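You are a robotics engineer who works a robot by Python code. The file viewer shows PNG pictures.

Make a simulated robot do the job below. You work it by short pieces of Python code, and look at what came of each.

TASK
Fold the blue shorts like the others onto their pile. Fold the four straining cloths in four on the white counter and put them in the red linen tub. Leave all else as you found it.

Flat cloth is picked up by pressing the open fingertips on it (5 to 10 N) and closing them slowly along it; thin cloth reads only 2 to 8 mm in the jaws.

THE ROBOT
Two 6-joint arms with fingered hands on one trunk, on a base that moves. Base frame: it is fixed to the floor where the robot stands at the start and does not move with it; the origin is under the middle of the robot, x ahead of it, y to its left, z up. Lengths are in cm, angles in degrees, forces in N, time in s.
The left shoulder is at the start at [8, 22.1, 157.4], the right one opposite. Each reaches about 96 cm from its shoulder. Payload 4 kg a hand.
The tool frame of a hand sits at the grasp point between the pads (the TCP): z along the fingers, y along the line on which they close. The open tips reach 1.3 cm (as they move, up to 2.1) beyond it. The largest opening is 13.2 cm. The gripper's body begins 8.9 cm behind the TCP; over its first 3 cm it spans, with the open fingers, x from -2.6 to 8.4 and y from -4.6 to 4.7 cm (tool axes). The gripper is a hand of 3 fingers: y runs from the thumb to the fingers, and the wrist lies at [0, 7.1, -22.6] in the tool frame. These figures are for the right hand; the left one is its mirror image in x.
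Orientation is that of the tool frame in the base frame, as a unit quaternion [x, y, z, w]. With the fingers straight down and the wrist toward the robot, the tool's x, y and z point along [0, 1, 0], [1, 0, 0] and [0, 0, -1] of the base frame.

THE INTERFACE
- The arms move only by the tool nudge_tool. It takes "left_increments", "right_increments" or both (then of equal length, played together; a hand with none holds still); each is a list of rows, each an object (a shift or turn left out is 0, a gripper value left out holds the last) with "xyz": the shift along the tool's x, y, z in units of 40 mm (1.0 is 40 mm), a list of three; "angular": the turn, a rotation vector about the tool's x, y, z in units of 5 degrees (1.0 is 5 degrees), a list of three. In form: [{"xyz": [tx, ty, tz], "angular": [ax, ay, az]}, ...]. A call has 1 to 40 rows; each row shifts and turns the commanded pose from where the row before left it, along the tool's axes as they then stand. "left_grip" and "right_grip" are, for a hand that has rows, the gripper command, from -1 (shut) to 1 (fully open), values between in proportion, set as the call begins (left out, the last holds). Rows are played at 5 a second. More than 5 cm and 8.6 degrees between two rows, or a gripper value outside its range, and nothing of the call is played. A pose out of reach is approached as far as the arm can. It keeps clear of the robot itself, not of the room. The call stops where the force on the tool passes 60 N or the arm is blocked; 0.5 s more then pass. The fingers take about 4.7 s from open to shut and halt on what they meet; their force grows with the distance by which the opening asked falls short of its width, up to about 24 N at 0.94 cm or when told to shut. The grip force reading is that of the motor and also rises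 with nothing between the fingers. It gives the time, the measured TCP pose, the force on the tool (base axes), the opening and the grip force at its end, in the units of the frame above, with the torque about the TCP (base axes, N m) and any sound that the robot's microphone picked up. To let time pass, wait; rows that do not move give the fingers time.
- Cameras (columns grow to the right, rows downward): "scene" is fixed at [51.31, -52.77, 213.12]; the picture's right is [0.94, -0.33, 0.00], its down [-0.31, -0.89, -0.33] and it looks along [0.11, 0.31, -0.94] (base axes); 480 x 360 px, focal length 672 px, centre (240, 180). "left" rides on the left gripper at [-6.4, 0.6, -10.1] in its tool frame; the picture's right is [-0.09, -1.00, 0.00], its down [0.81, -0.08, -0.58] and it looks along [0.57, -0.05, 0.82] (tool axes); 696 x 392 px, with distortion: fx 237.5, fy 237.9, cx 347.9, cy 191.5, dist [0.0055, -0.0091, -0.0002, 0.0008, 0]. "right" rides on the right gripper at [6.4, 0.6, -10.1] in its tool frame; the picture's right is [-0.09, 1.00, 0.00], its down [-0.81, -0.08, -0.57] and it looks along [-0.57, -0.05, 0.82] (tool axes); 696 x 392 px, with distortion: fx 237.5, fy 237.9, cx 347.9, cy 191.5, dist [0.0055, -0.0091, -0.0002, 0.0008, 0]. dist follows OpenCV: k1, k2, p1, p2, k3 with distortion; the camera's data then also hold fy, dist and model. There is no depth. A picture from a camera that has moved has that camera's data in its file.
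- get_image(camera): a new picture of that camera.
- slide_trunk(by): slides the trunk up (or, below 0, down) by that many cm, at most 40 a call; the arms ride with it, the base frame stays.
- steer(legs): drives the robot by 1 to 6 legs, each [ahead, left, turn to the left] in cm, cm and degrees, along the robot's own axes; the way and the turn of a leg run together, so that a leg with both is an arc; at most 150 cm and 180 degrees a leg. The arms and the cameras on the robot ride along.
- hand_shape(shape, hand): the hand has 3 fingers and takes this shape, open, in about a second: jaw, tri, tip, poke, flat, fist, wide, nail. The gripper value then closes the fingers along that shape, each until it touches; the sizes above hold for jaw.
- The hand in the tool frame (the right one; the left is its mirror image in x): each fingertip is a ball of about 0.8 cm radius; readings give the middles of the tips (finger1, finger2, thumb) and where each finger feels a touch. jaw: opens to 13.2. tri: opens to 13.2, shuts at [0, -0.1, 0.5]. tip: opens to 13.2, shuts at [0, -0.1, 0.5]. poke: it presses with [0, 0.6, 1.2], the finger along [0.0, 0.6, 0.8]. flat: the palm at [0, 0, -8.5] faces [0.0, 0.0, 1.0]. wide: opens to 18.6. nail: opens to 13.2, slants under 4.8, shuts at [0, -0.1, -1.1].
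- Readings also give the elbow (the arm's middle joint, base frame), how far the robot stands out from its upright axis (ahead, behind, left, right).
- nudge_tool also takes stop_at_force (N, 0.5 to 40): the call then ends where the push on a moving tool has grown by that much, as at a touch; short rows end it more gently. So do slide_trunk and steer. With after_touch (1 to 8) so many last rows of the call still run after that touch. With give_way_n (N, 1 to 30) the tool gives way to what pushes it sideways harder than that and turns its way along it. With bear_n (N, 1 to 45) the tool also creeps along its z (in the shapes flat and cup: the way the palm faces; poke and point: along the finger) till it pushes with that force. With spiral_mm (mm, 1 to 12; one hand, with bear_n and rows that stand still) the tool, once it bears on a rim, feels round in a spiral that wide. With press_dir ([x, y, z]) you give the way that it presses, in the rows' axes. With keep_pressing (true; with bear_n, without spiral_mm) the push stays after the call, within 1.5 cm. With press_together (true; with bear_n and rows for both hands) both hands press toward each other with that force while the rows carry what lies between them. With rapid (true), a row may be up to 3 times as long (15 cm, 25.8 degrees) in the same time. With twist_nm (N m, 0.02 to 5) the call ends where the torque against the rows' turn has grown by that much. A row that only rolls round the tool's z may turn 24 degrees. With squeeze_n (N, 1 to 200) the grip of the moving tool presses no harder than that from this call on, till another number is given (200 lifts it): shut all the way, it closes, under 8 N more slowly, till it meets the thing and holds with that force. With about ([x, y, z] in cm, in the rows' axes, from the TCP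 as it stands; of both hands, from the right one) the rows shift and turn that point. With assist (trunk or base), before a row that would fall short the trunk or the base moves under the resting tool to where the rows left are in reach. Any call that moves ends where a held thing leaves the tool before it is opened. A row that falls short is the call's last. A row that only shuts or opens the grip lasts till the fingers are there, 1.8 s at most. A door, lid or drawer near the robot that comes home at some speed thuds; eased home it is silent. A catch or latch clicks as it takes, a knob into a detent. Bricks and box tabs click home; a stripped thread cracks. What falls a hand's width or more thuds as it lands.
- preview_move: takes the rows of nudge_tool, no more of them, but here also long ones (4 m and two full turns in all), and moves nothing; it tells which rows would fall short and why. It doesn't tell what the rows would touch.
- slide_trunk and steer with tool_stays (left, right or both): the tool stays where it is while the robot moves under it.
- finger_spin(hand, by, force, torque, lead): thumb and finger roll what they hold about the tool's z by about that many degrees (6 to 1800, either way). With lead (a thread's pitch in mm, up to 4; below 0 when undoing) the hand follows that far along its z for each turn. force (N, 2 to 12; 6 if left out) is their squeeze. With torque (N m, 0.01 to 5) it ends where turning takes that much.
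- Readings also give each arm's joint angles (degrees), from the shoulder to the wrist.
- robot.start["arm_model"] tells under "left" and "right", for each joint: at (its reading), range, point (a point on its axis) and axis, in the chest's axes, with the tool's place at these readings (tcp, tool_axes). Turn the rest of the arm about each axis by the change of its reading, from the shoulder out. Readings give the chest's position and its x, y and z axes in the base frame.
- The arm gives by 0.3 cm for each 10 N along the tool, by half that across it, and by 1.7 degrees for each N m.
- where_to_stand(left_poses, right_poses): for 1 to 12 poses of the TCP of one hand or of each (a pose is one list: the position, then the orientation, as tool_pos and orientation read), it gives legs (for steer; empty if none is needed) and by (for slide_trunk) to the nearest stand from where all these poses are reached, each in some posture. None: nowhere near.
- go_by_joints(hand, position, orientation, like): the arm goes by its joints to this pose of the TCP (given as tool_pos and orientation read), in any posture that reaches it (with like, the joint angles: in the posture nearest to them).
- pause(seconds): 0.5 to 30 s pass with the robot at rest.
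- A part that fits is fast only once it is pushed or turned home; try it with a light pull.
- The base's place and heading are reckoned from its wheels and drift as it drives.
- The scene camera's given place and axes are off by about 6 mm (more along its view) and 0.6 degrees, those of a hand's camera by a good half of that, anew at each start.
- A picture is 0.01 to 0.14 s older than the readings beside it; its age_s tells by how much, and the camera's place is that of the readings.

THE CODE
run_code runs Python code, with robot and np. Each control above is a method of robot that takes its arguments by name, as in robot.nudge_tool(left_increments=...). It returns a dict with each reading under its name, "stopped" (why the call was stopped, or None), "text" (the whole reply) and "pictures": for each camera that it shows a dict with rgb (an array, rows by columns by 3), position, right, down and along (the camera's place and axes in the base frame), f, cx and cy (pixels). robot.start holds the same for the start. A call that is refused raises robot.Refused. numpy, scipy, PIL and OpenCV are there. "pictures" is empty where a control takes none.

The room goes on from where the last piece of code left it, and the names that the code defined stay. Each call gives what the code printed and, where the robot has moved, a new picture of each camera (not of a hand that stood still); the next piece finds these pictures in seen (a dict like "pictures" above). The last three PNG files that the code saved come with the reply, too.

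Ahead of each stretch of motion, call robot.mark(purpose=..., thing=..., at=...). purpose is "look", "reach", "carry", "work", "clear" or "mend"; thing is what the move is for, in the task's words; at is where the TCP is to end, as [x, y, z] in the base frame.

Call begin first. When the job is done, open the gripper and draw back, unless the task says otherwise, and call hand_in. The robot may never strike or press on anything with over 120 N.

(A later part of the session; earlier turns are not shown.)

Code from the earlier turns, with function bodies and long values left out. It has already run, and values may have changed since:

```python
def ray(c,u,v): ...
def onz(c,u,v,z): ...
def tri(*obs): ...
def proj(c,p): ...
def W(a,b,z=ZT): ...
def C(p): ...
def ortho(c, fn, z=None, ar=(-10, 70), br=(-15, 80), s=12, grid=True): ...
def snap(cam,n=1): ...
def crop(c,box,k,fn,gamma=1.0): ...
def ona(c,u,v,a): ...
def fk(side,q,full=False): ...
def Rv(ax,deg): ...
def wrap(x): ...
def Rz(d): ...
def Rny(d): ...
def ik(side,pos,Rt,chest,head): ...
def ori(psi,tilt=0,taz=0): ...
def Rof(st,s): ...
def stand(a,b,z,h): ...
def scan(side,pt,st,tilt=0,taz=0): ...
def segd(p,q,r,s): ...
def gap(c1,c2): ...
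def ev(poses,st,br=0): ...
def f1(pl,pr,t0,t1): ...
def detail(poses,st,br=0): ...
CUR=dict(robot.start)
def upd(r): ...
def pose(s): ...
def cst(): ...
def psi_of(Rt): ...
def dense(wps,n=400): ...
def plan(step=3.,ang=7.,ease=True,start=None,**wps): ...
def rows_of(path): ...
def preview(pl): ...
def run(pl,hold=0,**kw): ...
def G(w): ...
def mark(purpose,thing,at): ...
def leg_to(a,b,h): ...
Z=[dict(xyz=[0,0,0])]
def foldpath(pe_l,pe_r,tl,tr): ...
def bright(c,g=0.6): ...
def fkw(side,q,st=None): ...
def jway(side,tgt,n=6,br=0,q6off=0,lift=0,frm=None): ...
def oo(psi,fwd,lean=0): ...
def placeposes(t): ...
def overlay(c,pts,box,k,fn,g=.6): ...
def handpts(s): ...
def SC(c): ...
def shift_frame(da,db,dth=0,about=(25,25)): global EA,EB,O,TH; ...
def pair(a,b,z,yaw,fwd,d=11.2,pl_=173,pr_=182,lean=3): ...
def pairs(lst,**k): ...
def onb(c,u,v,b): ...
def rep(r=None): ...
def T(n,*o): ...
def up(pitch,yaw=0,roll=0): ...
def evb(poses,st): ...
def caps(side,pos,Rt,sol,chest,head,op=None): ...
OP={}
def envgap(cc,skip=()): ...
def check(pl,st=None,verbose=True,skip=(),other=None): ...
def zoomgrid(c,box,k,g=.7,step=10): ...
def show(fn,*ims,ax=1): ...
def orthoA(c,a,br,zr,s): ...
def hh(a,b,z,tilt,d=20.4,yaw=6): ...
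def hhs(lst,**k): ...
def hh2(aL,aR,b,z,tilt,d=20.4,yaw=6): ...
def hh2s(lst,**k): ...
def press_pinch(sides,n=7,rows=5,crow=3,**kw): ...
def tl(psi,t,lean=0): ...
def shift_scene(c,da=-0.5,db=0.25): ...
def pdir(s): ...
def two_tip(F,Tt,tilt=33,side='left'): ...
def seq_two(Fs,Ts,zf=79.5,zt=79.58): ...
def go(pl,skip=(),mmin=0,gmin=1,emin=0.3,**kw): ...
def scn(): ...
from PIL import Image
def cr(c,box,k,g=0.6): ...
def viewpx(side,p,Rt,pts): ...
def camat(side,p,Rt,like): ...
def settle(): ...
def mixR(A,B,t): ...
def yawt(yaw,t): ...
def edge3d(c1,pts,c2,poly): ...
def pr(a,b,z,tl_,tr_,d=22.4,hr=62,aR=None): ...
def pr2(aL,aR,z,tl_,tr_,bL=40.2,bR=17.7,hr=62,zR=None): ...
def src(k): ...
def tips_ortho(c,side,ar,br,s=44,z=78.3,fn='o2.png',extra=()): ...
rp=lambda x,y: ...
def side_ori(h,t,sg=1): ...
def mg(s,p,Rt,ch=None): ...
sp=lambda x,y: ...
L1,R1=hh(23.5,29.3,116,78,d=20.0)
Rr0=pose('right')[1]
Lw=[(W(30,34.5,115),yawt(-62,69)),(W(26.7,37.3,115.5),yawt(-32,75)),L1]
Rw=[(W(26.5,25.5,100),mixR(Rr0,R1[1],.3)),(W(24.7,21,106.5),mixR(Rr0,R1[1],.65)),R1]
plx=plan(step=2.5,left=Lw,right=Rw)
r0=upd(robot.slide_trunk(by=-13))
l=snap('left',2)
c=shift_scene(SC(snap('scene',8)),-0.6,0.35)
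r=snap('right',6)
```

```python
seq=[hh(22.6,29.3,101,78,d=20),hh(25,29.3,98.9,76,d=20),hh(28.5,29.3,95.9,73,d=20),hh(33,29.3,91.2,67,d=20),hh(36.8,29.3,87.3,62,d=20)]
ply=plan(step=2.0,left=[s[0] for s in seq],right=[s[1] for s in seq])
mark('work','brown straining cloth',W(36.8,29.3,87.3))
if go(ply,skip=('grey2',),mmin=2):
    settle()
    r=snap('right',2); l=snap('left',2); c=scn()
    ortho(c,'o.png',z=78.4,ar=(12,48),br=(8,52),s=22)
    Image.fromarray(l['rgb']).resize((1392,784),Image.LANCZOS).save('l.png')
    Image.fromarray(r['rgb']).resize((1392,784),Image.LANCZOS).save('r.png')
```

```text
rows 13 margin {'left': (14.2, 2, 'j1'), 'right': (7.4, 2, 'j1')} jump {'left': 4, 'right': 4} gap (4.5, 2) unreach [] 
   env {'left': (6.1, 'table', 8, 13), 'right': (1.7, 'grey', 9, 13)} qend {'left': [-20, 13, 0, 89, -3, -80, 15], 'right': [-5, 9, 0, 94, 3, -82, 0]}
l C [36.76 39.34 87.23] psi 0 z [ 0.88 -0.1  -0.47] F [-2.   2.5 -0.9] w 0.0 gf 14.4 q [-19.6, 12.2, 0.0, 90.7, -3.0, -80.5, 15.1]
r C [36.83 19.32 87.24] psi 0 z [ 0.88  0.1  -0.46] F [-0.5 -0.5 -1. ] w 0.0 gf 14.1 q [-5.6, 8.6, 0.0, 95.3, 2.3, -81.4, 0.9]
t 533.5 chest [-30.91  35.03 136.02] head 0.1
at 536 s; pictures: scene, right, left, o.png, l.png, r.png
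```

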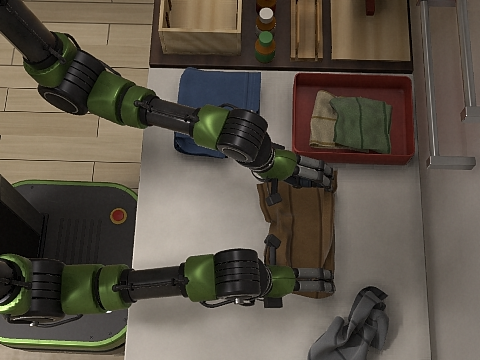

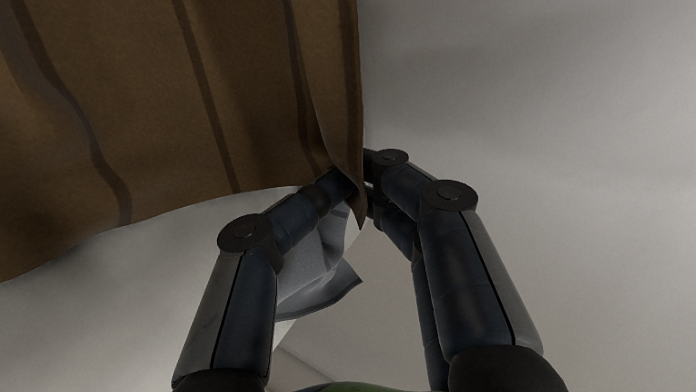

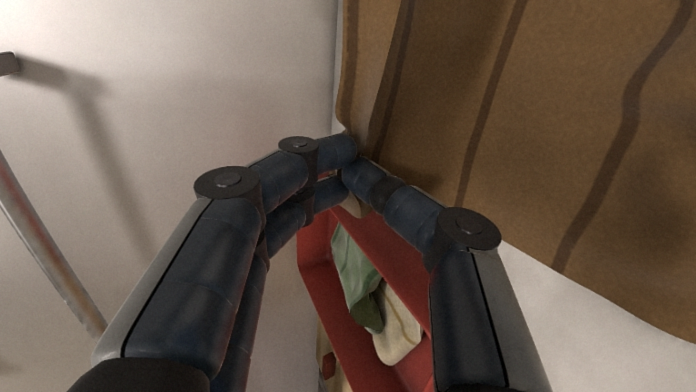

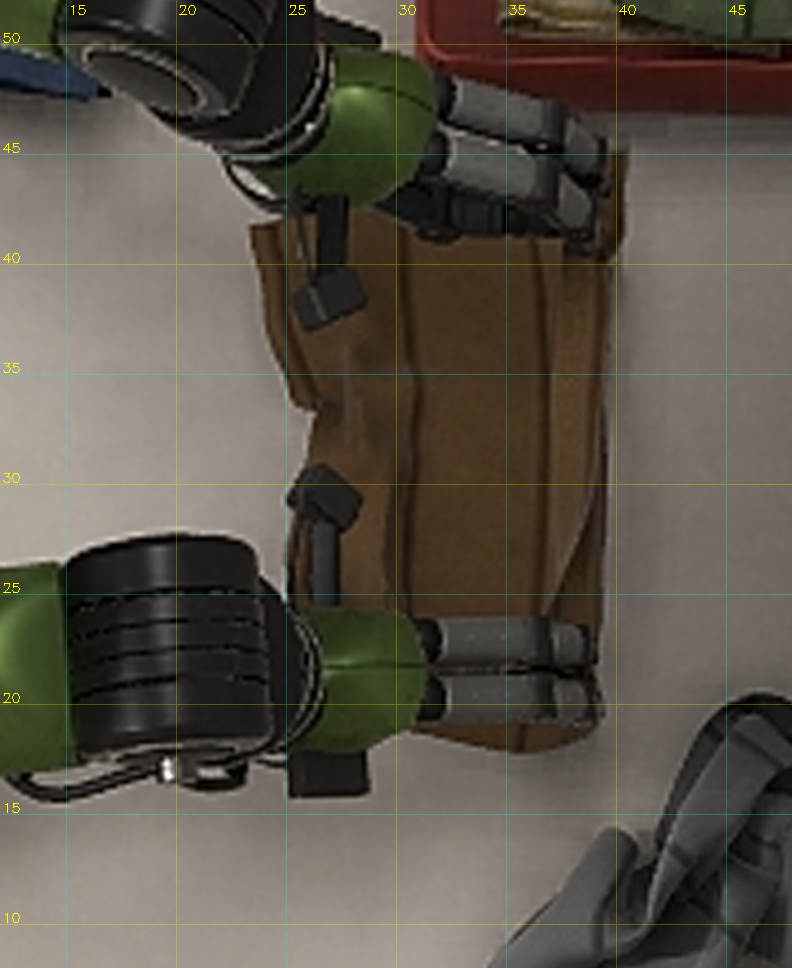

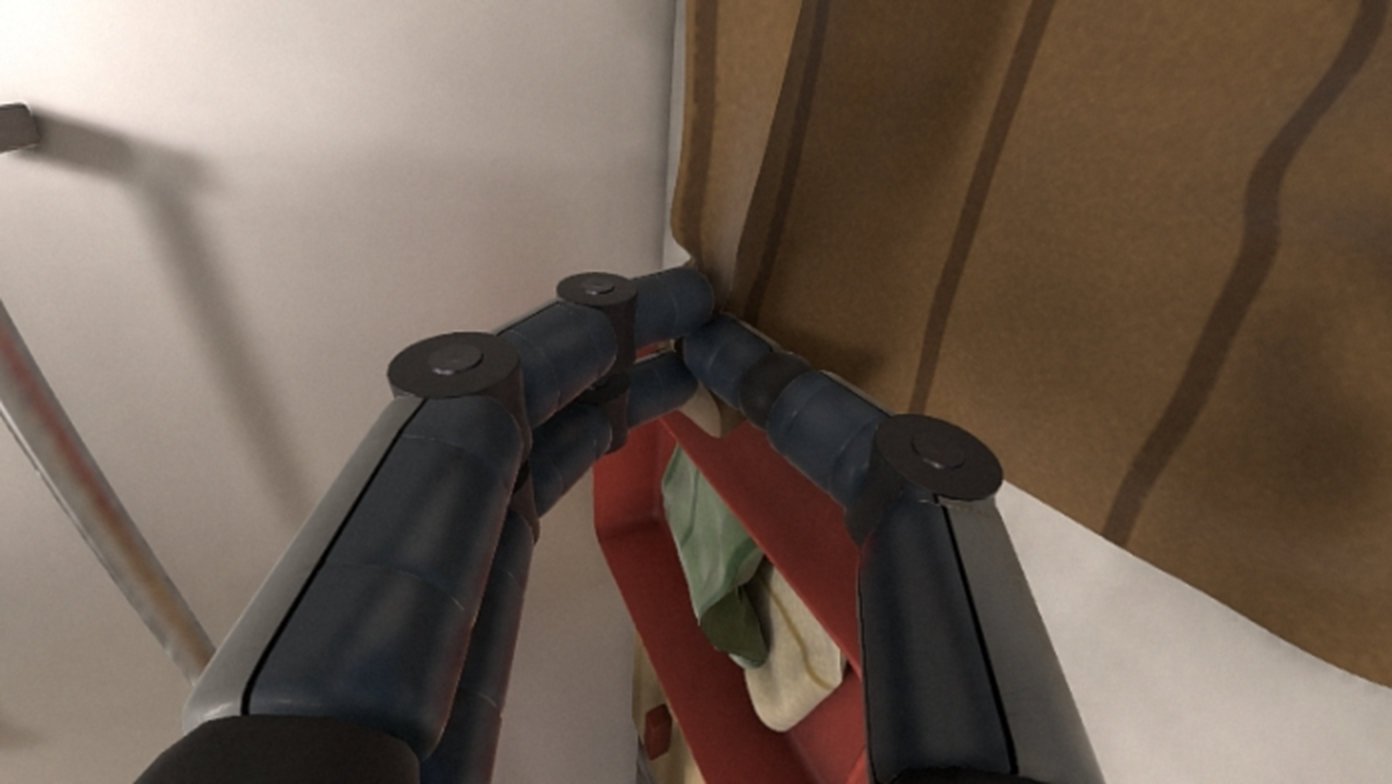

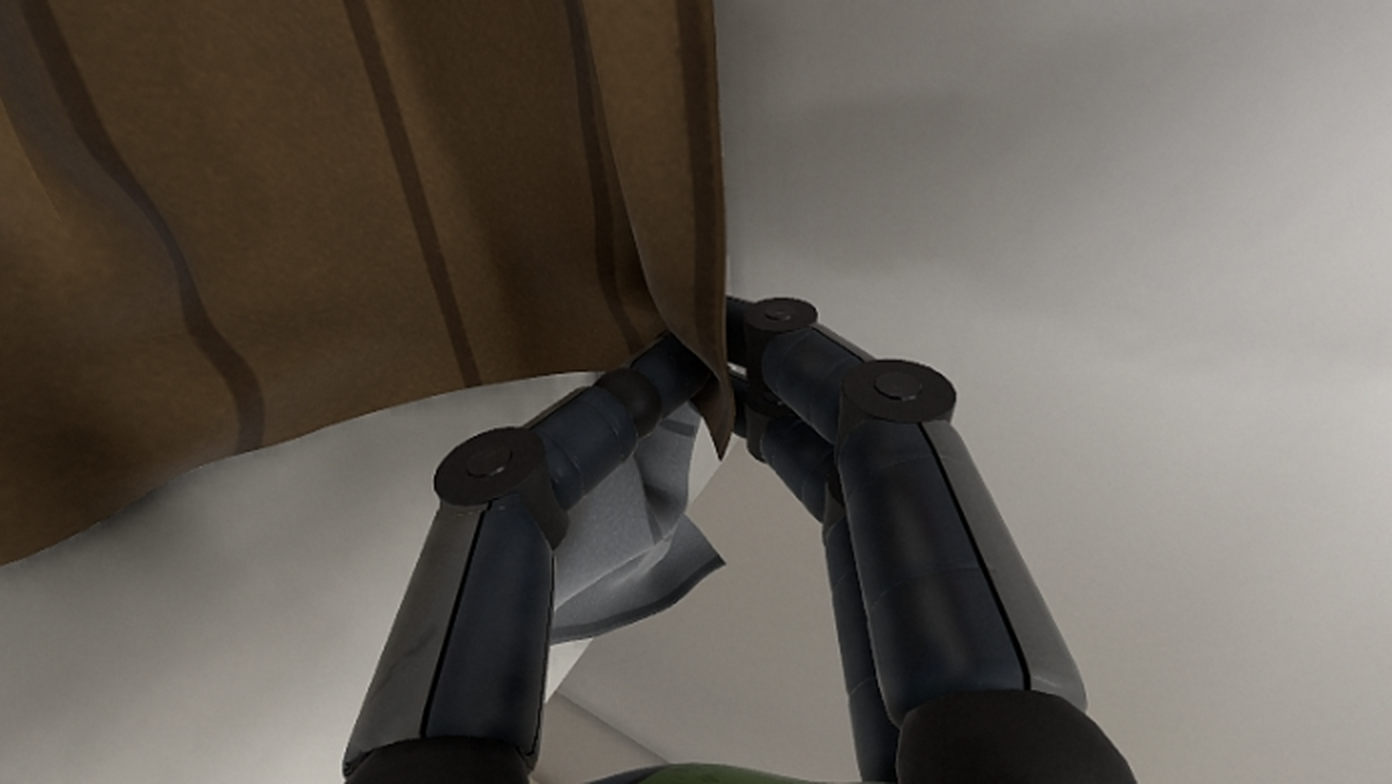

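```python
print(C(onz(r,125,225,78.6)),C(onz(l,560,270,78.4)),C(onz(r,237,192,78.6)),C(onz(l,461,203,78.6)))
def hh2(aL,aR,z,t,bL=39.3,bR=19.3,zR=None):
    A,B=hh(30,30,z,t)
    return (W(aL,bL,z),A[1]),(W(aR,bR,z if zR is None else zR),B[1])
seq=[hh2(34.5,33.8,86.6,59),hh2(31.3,30,84.6,54)]
ply=plan(step=1.8,left=[s[0] for s in seq],right=[s[1] for s in seq])
mark('work','brown straining cloth',W(27,29.3,81))
if go(ply,skip=('grey2',),mmin=2):
    r=snap('right',3); l=snap('left',3)
    ortho(l,'o1.png',z=78.4,ar=(18,42),br=(26,48),s=36)
    ortho(r,'o2.png',z=78.4,ar=(18,42),br=(12,34),s=36)
    Image.fromarray(np.vstack([np.array(cr(l,(0,0,696,392),2,.7)),np.array(cr(r,(0,0,696,392),2,.55))])).save('l.png')
```

```text
[30.37 18.85 78.6 ] [29.68 42.35 78.4 ] [36.33 17.42 78.6 ] [35.81 41.93 78.6 ]
rows 6 margin {'left': (26.6, 6, 'j5'), 'right': (24.4, 6, 'j1')} jump {'left': 2, 'right': 2} gap (4.5, 1) unreach [] 
   env {'left': (4.1, 'table', 8, 6), 'right': (2.3, 'grey', 9, 1)} qend {'left': [-21, 9, 0, 94, -1, -88, 17], 'right': [-5, 2, 0, 102, 3, -90, 1]}
l C [31.3  39.27 84.58] psi 0 z [ 0.8  -0.1  -0.59] F [-1.4  1.8 -0.6] w 0.0 gf 14.2 q [-20.9, 8.1, 0.0, 95.3, -0.6, -89.0, 16.8]
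r C [30.01 19.23 84.63] psi 0 z [ 0.8   0.11 -0.59] F [ 0.2 -0.5 -1.5] w 0.0 gf 14.0 q [-5.7, 2.4, 0.0, 102.4, 3.4, -90.9, 1.4]
t 538.2 chest [-30.91  35.04 136.02] head 0.1
at 540 s; pictures: scene, right, left, o1.png, o2.png, l.png
```

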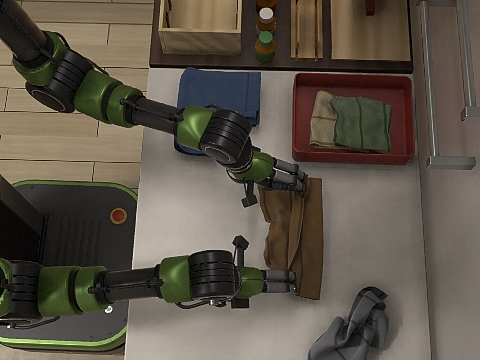

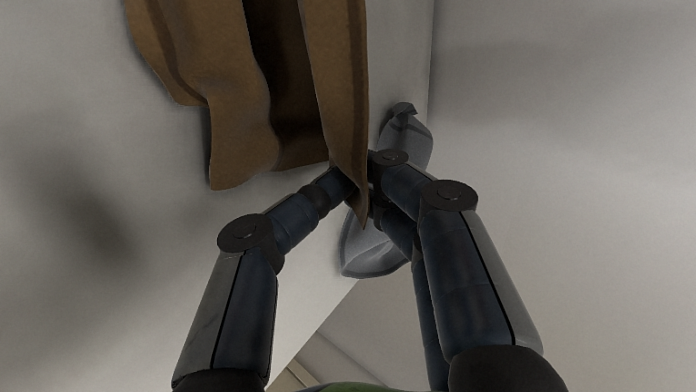

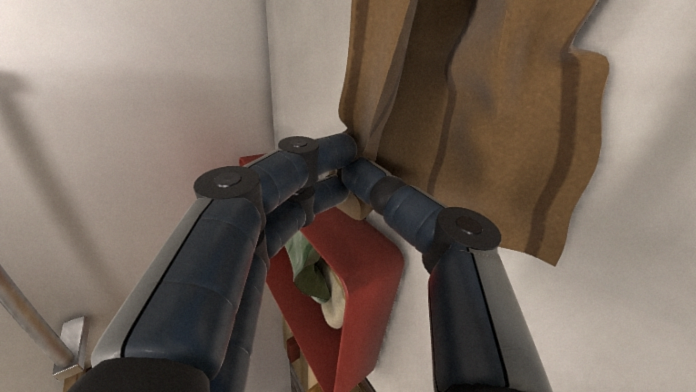

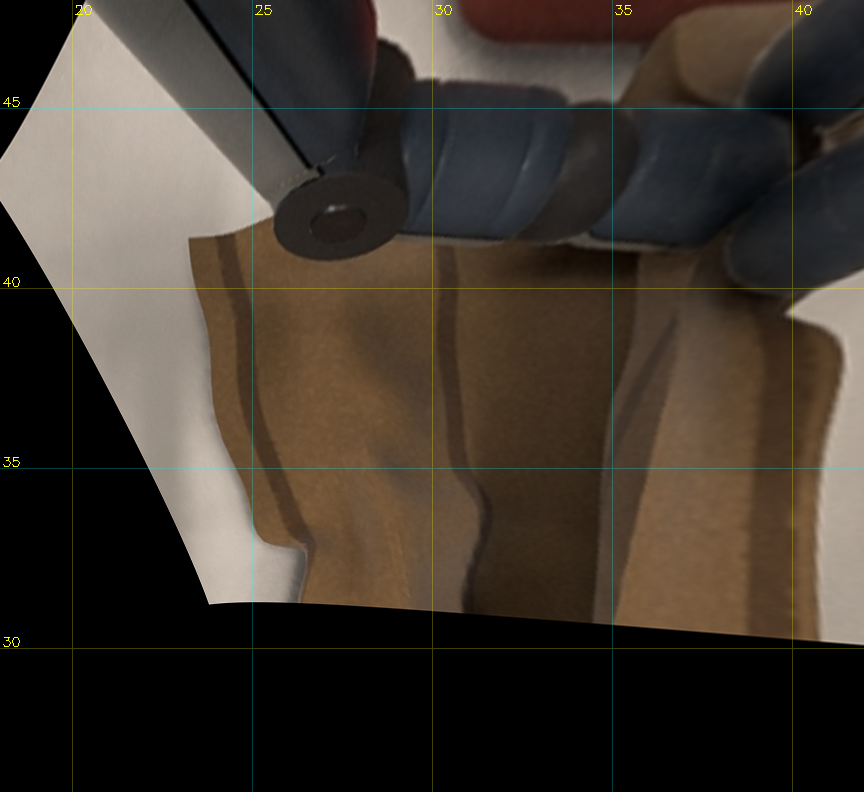

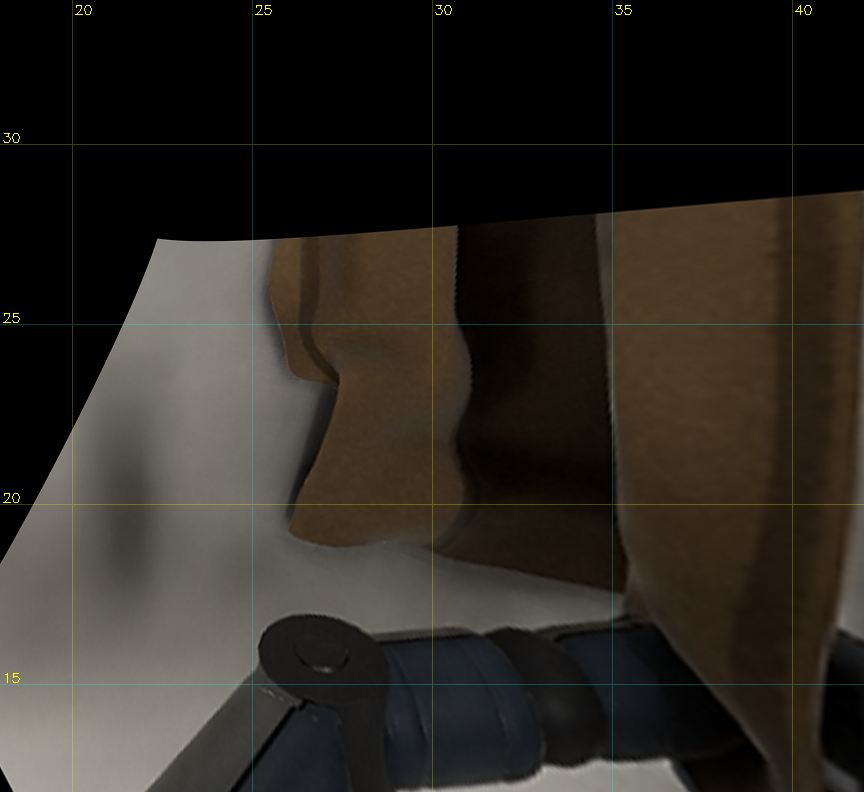

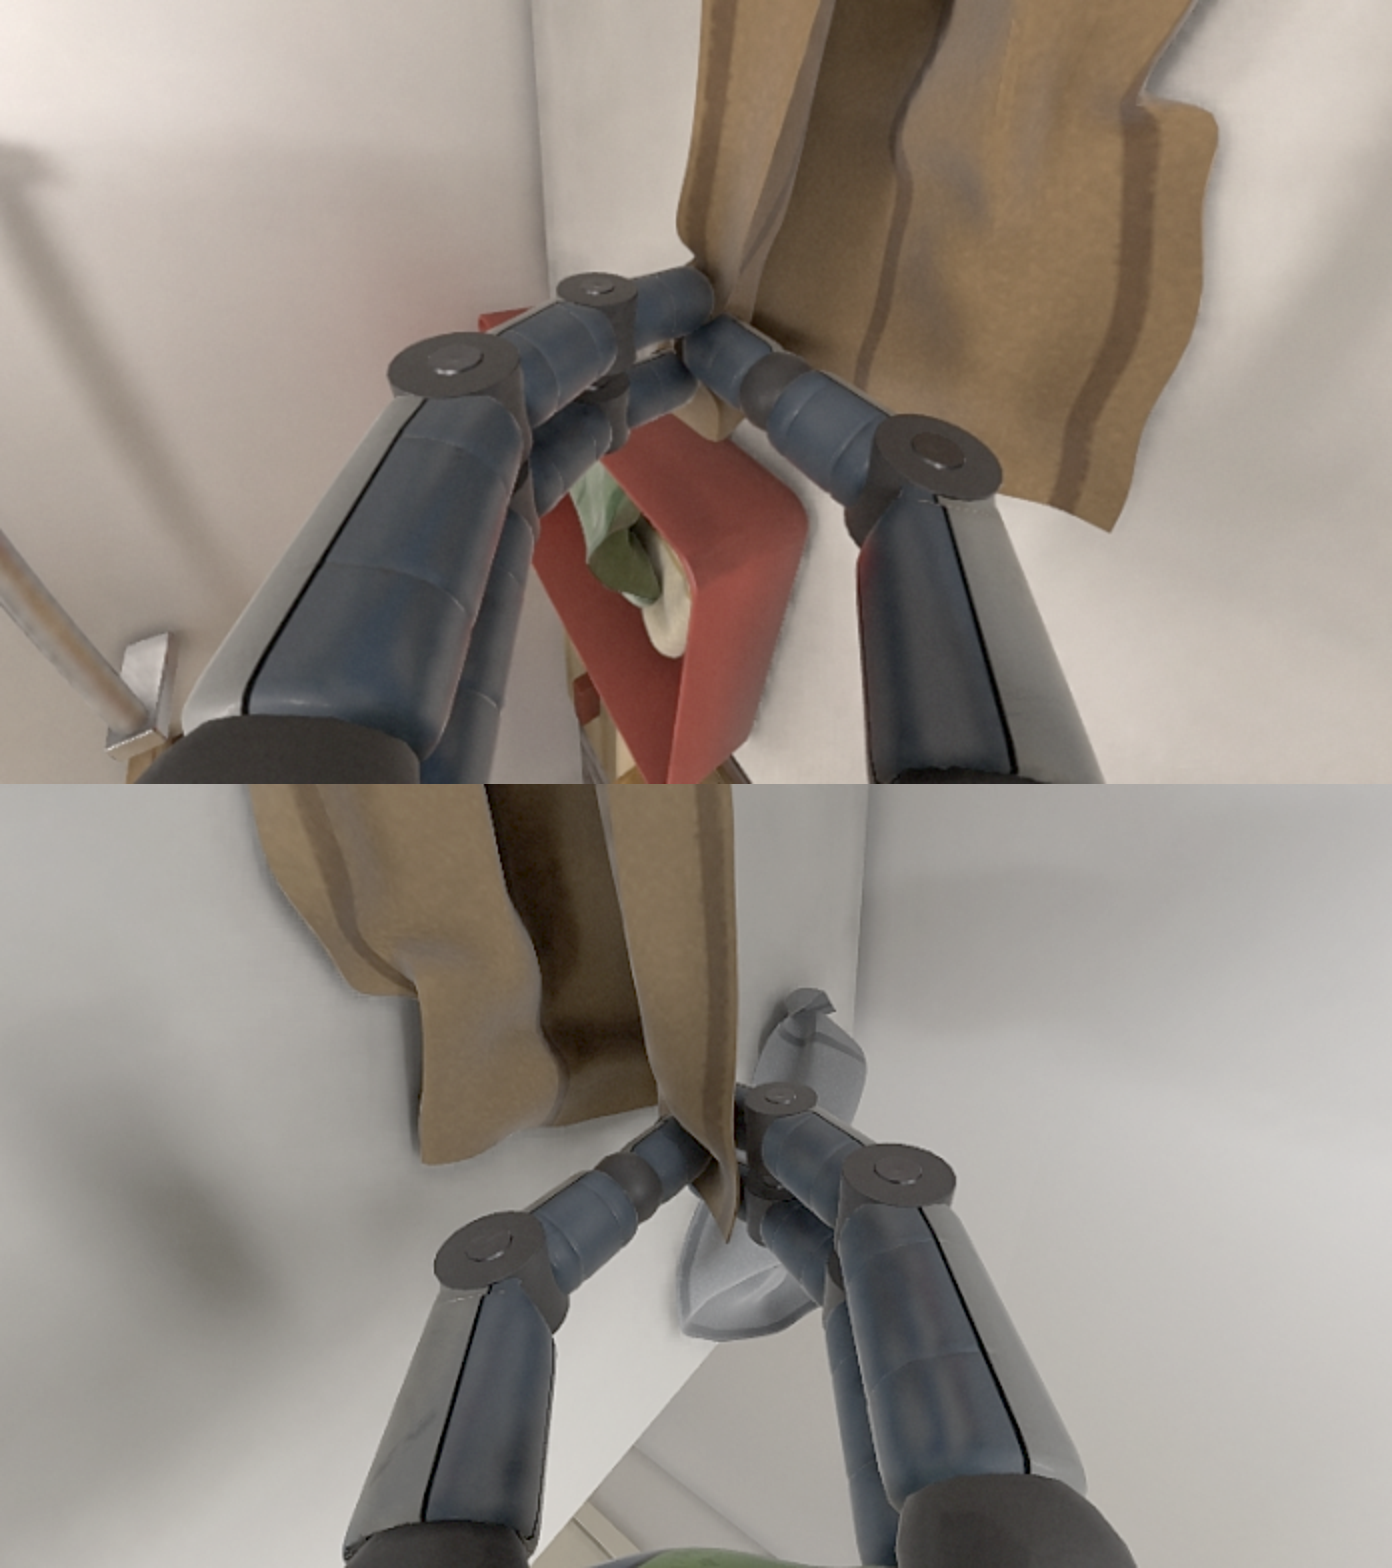

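```python
seq=[hh2(29,27.2,83,50),hh2(27.3,24.9,81.2,47,zR=81.4)]
ply=plan(step=1.5,left=[s[0] for s in seq],right=[s[1] for s in seq])
if go(ply,skip=('grey2',),mmin=2):
    r=snap('right',3); l=snap('left',3);c=scn()
    ortho(c,'o.png',z=79,ar=(14,44),br=(12,48),s=28)
    Image.fromarray(np.vstack([np.array(cr(l,(200,0,600,300),3,.7)),np.array(cr(r,(100,0,500,300),3,.55))])).save('l.png')
```

```text
rows 6 margin {'left': (22.6, 6, 'j5'), 'right': (20.1, 6, 'j1')} jump {'left': 1, 'right': 1} gap (4.7, 1) unreach [] 
   env {'left': (1.1, 'table', 9, 6), 'right': (1.3, 'table', 9, 6)} qend {'left': [-22, 6, 0, 94, 2, -92, 18], 'right': [-6, -2, 0, 104, 4, -95, 2]}
l C [27.32 39.3  81.17] psi -0 z [ 0.73 -0.11 -0.68] F [-1.3  1.8 -0.6] w 0.0 gf 14.0 q [-21.6, 5.4, 0.0, 95.4, 1.8, -92.5, 17.6]
r C [24.89 19.35 81.43] psi -0 z [ 0.73  0.1  -0.68] F [ 0.1  0.4 -1.2] w 0.0 gf 13.9 q [-6.6, -2.2, 0.0, 104.5, 3.7, -94.9, 3.0]
t 543.9 chest [-30.94  35.04 136.02] head 0.1
at 544 s; pictures: scene, right, left, o.png, l.png
```

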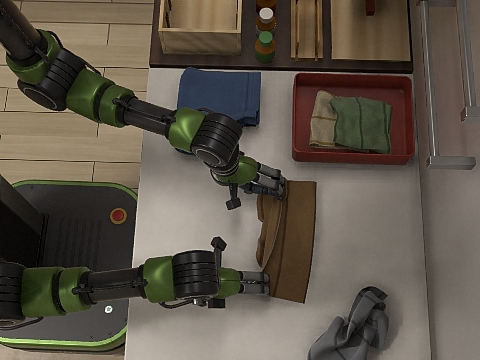

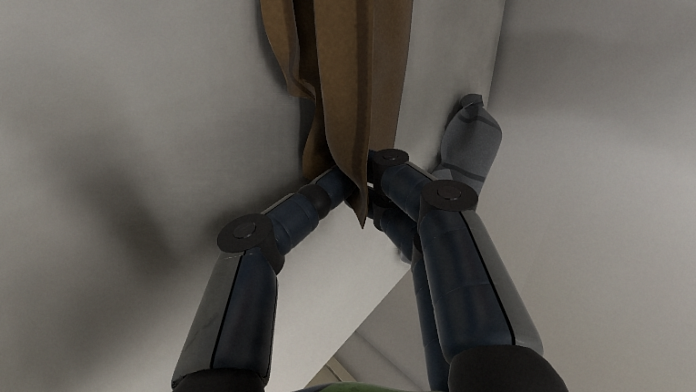

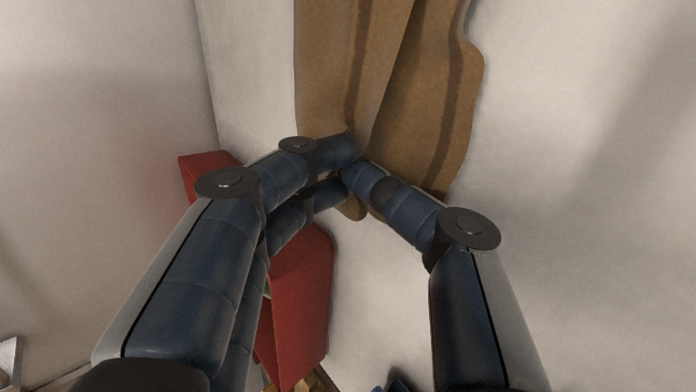

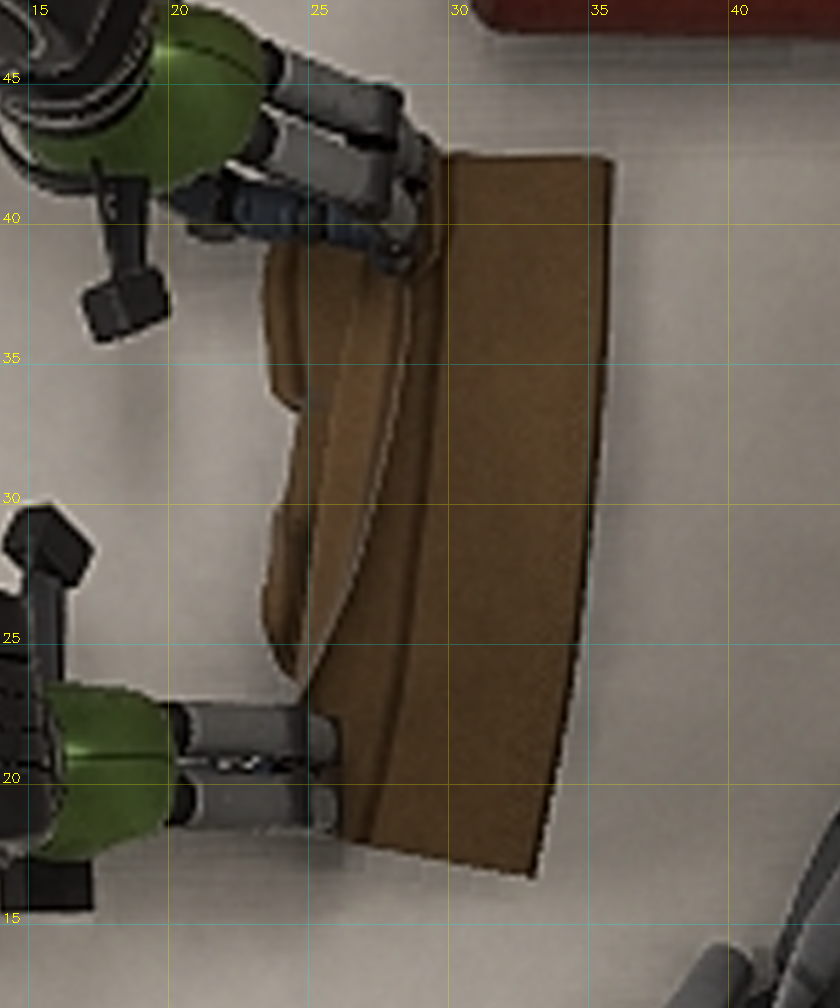

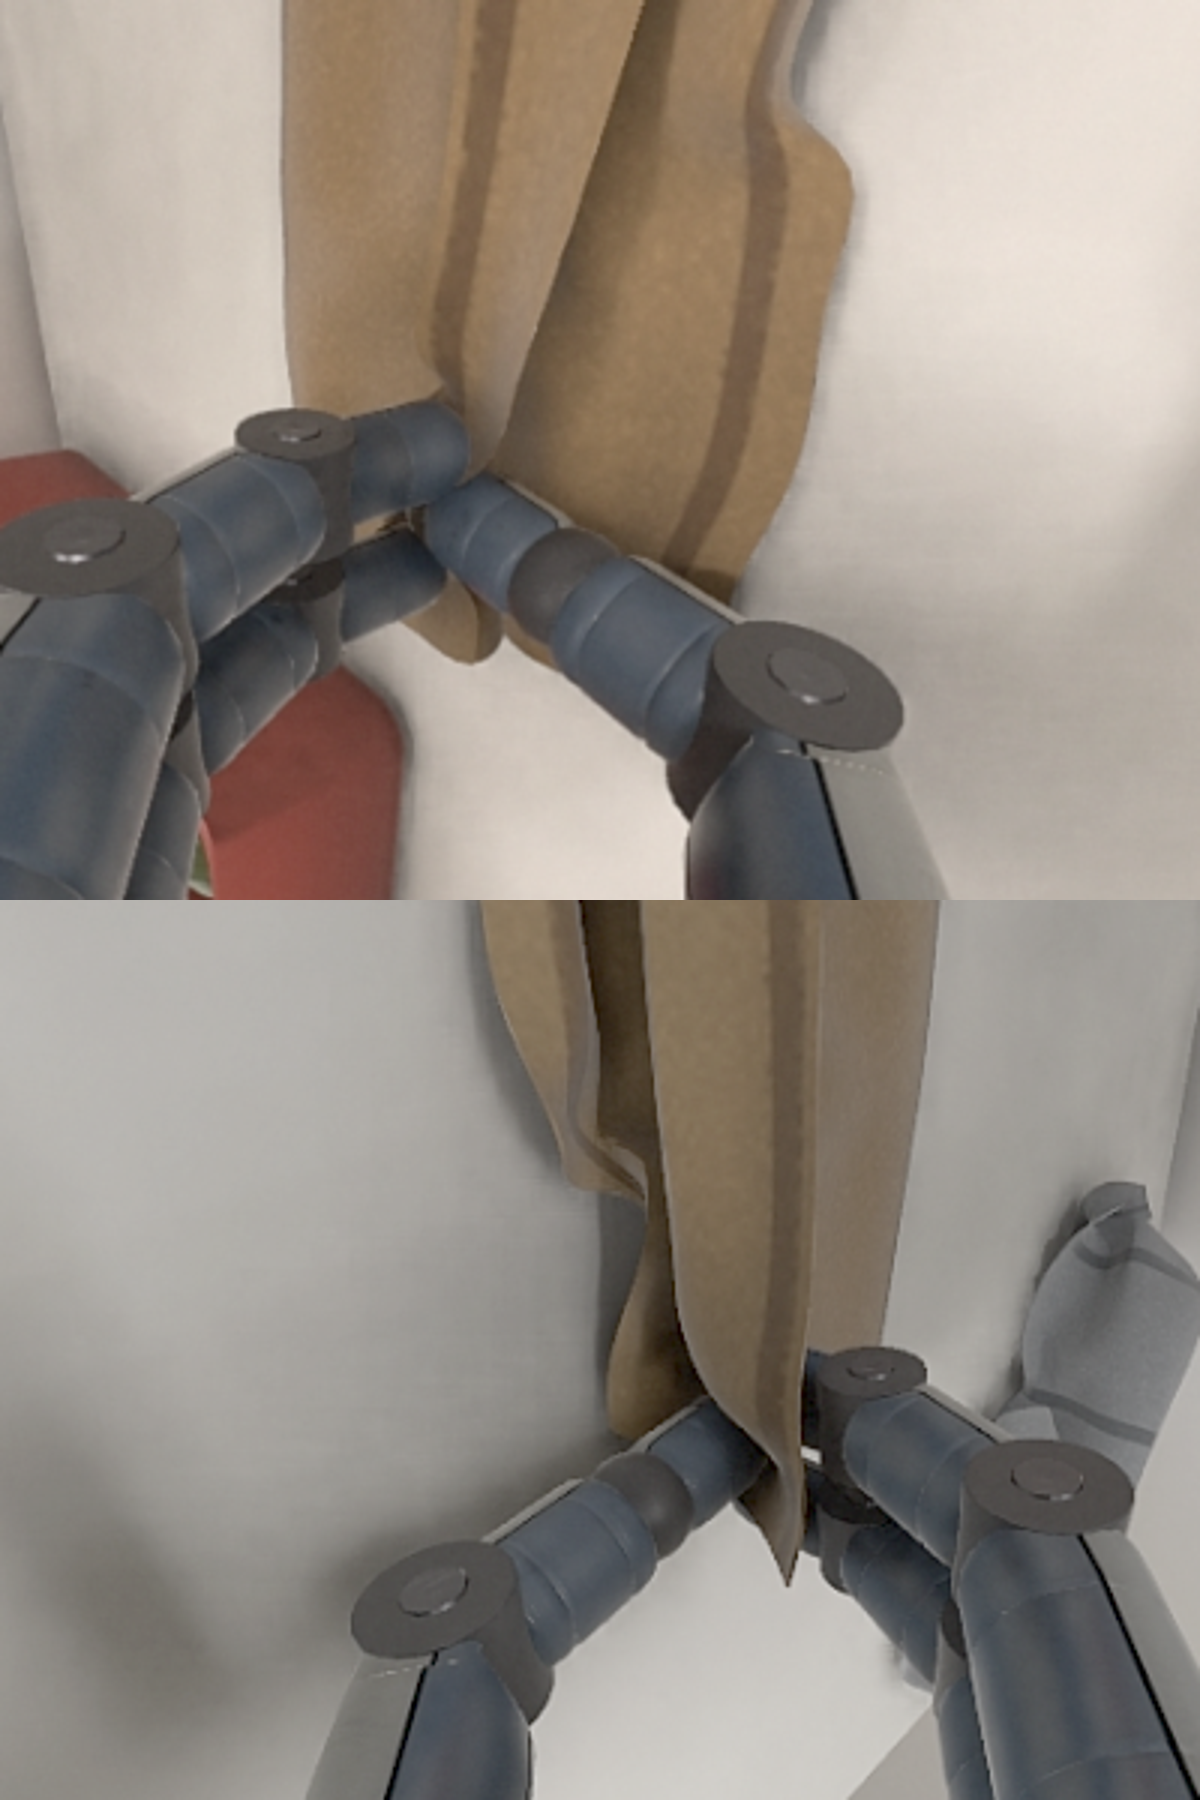

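```python
mark('clear','brown straining cloth',W(20.5,39.3,83))
OP['left']=OP['right']=1.4
seq=[hh2(24.6,22,81.2,47,zR=81.3),hh2(21.5,19.3,81.8,47,zR=82,bR=18.8),hh2(20.5,18.3,84,47,bR=17.5)]
ply=plan(step=1.6,left=[s[0] for s in seq],right=[s[1] for s in seq])
m=check(ply)
if m[0]>2:
    r0=upd(robot.nudge_tool(left_increments=Z*2,right_increments=Z*2,left_grip=G(1.4),right_grip=G(1.4)));rep(r0)
    go(ply,mmin=2)
    settle()
    r=snap('right',3); l=snap('left',3);c=scn()
    ortho(c,'o.png',z=79,ar=(14,44),br=(12,48),s=28)
    Image.fromarray(np.vstack([np.array(cr(l,(200,0,600,300),3,.7)),np.array(cr(r,(150,0,550,300),3,.55))])).save('l.png')
```

```text
rows 7 margin {'left': (16.7, 7, 'j5'), 'right': (10.4, 7, 'j1')} jump {'left': 3, 'right': 3} gap (4.8, 0) unreach [] 
   env {'left': (0.6, 'table', 9, 1), 'right': (0.8, 'table', 9, 1)} qend {'left': [-26, -3, 0, 109, 1, -98, 22], 'right': [-4, -12, 0, 118, 4, -99, 1]}
l C [27.33 39.3  81.18] psi -0 z [ 0.73 -0.11 -0.68] F [-1.1  1.7 -0.7] w 1.44 gf 0.1 q [-21.6, 5.4, 0.0, 95.4, 1.8, -92.5, 17.6]
r C [24.89 19.33 81.44] psi -0 z [ 0.73  0.1  -0.68] F [ 0.4  0.3 -0.9] w 1.44 gf 0.2 q [-6.6, -2.2, 0.0, 104.5, 3.7, -94.9, 3.0]
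t 545.7 chest [-30.95  35.03 136.02] head 0.1
rows 7 margin {'left': (16.7, 7, 'j5'), 'right': (10.4, 7, 'j1')} jump {'left': 3, 'right': 3} gap (4.8, 0) unreach [] 
   env {'left': (0.6, 'table', 9, 1), 'right': (0.8, 'table', 9, 1)} qend {'left': [-26, -3, 0, 109, 1, -98, 22], 'right': [-4, -12, 0, 118, 4, -99, 1]}
l C [20.49 39.36 83.99] psi -0 z [ 0.73 -0.11 -0.68] F [-1.3  1.7 -0.8] w 1.44 gf 0.0 q [-25.5, -3.5, 0.0, 110.1, 1.2, -98.2, 21.6]
r C [18.29 17.49 83.96] psi -0 z [ 0.73  0.1  -0.68] F [-0.1  0.2 -1.8] w 1.4 gf 0.0 q [-4.4, -11.8, 0.0, 118.1, 4.1, -99.1, 1.1]
t 547.8 chest [-31.02  35.04 136.02] head 0.1
at 548 s; pictures: scene, right, left, o.png, l.png
```

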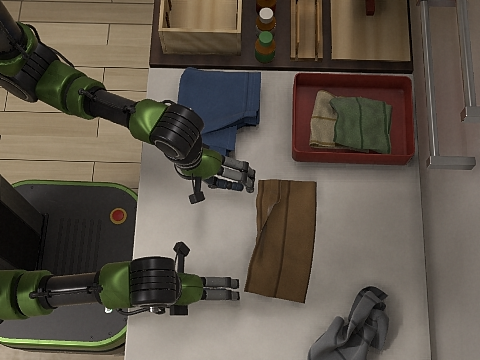

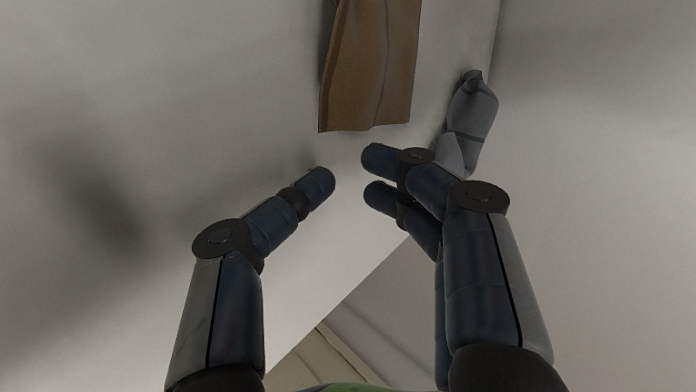

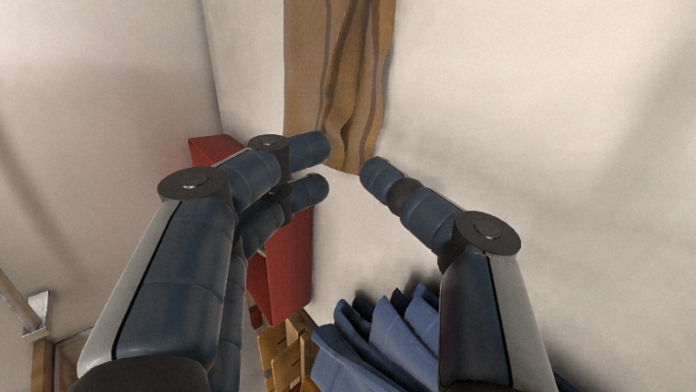

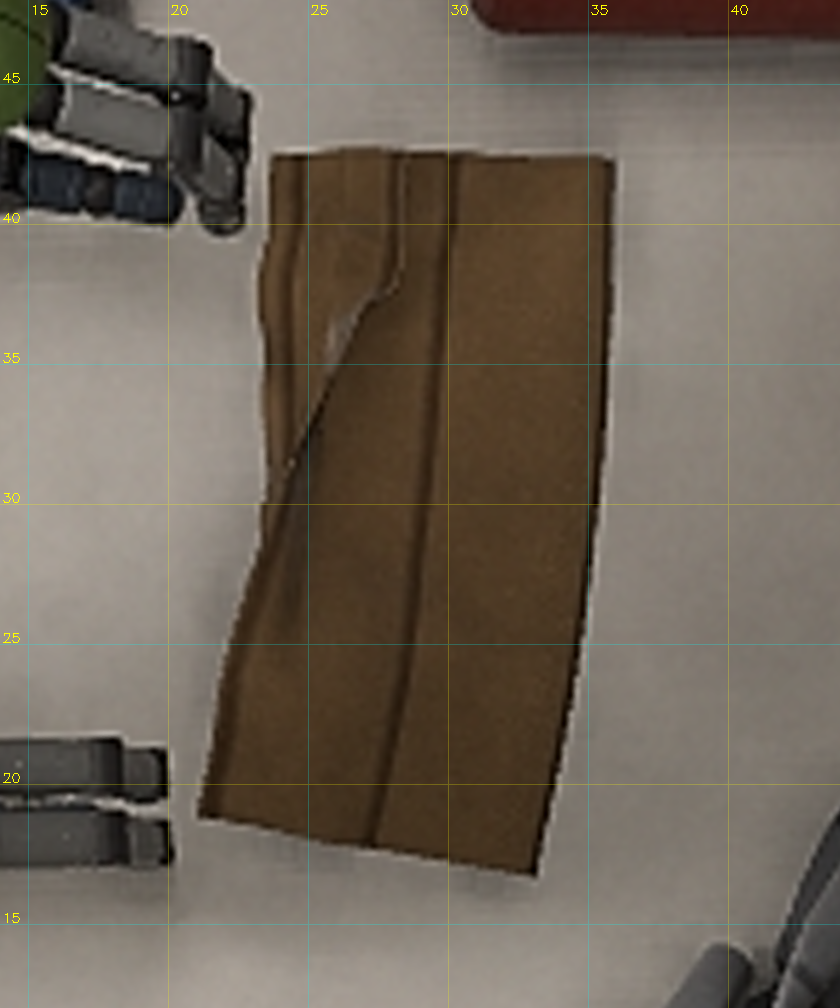

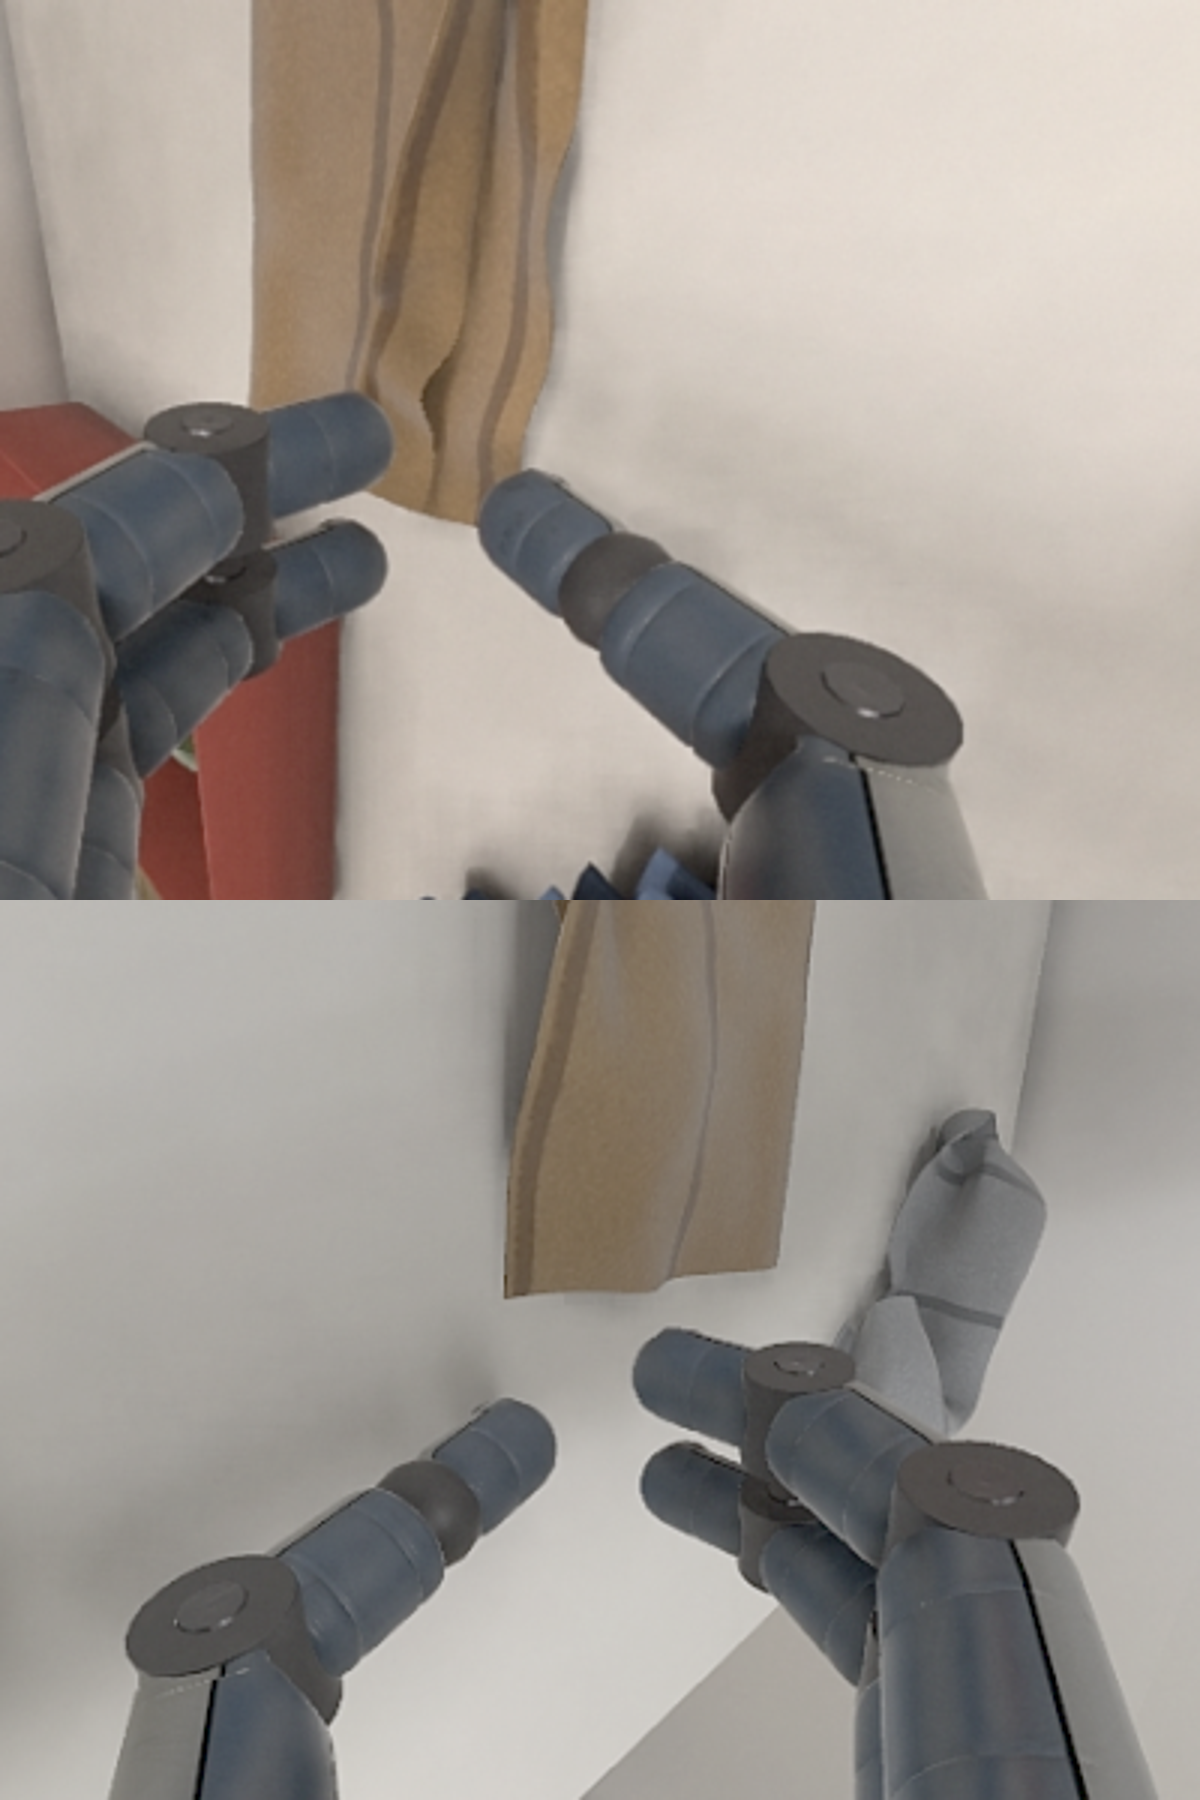

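```python
poly=[tuple(np.ravel(proj(c,W(a,b,79)))) for a,b in [(28.4,42.5),(28.35,40),(28.25,37.9),(27,37),(26,35),(24.9,32.7),(24.2,31),(23,27.5),(22,23.5),(21.1,18.9)]]
lp=lambda x,y:(200+x/3,y/3)
for p in edge3d(l,[lp(*q) for q in [(443,3),(420,70),(397,150),(378,230),(375,290),(372,330),(370,370)]],c,poly): print(p)
rp=lambda x,y:(150+x/3,(y-900)/3)
for p in edge3d(r,[rp(*q) for q in [(563,920),(548,1000),(528,1080),(510,1170),(505,1297)]],c,poly): print('r',p)
l=snap('left',6);cr(l,(280,40,410,200),7,.7).save('l.png')
c=shift_scene(SC(snap('scene',6)),-0.6,0.35);cr(c,(245,170,325,250),12,.55).save('s.png')
```

```text
(array([24.57, 31.43, 81.22]), 0.01)
(array([25.  , 32.4 , 81.28]), 0.02)
(array([25.59, 33.66, 81.22]), 0.0)
(array([26.3 , 35.15, 81.03]), 0.0)
(array([26.9 , 36.46, 80.56]), 0.01)
(array([28.18, 37.67, 79.58]), 0.01)
(array([28.27, 38.71, 79.51]), 0.01)
r (array([22.52, 25.4 , 80.21]), 0.03)
r (array([22.22, 24.21, 79.92]), 0.03)
r (array([21.91, 22.96, 79.43]), 0.0)
r (array([21.58, 21.36, 78.91]), 0.04)
r (array([21.04, 18.83, 78.82]), 0.11)
at 548 s; pictures: l.png, s.png
```

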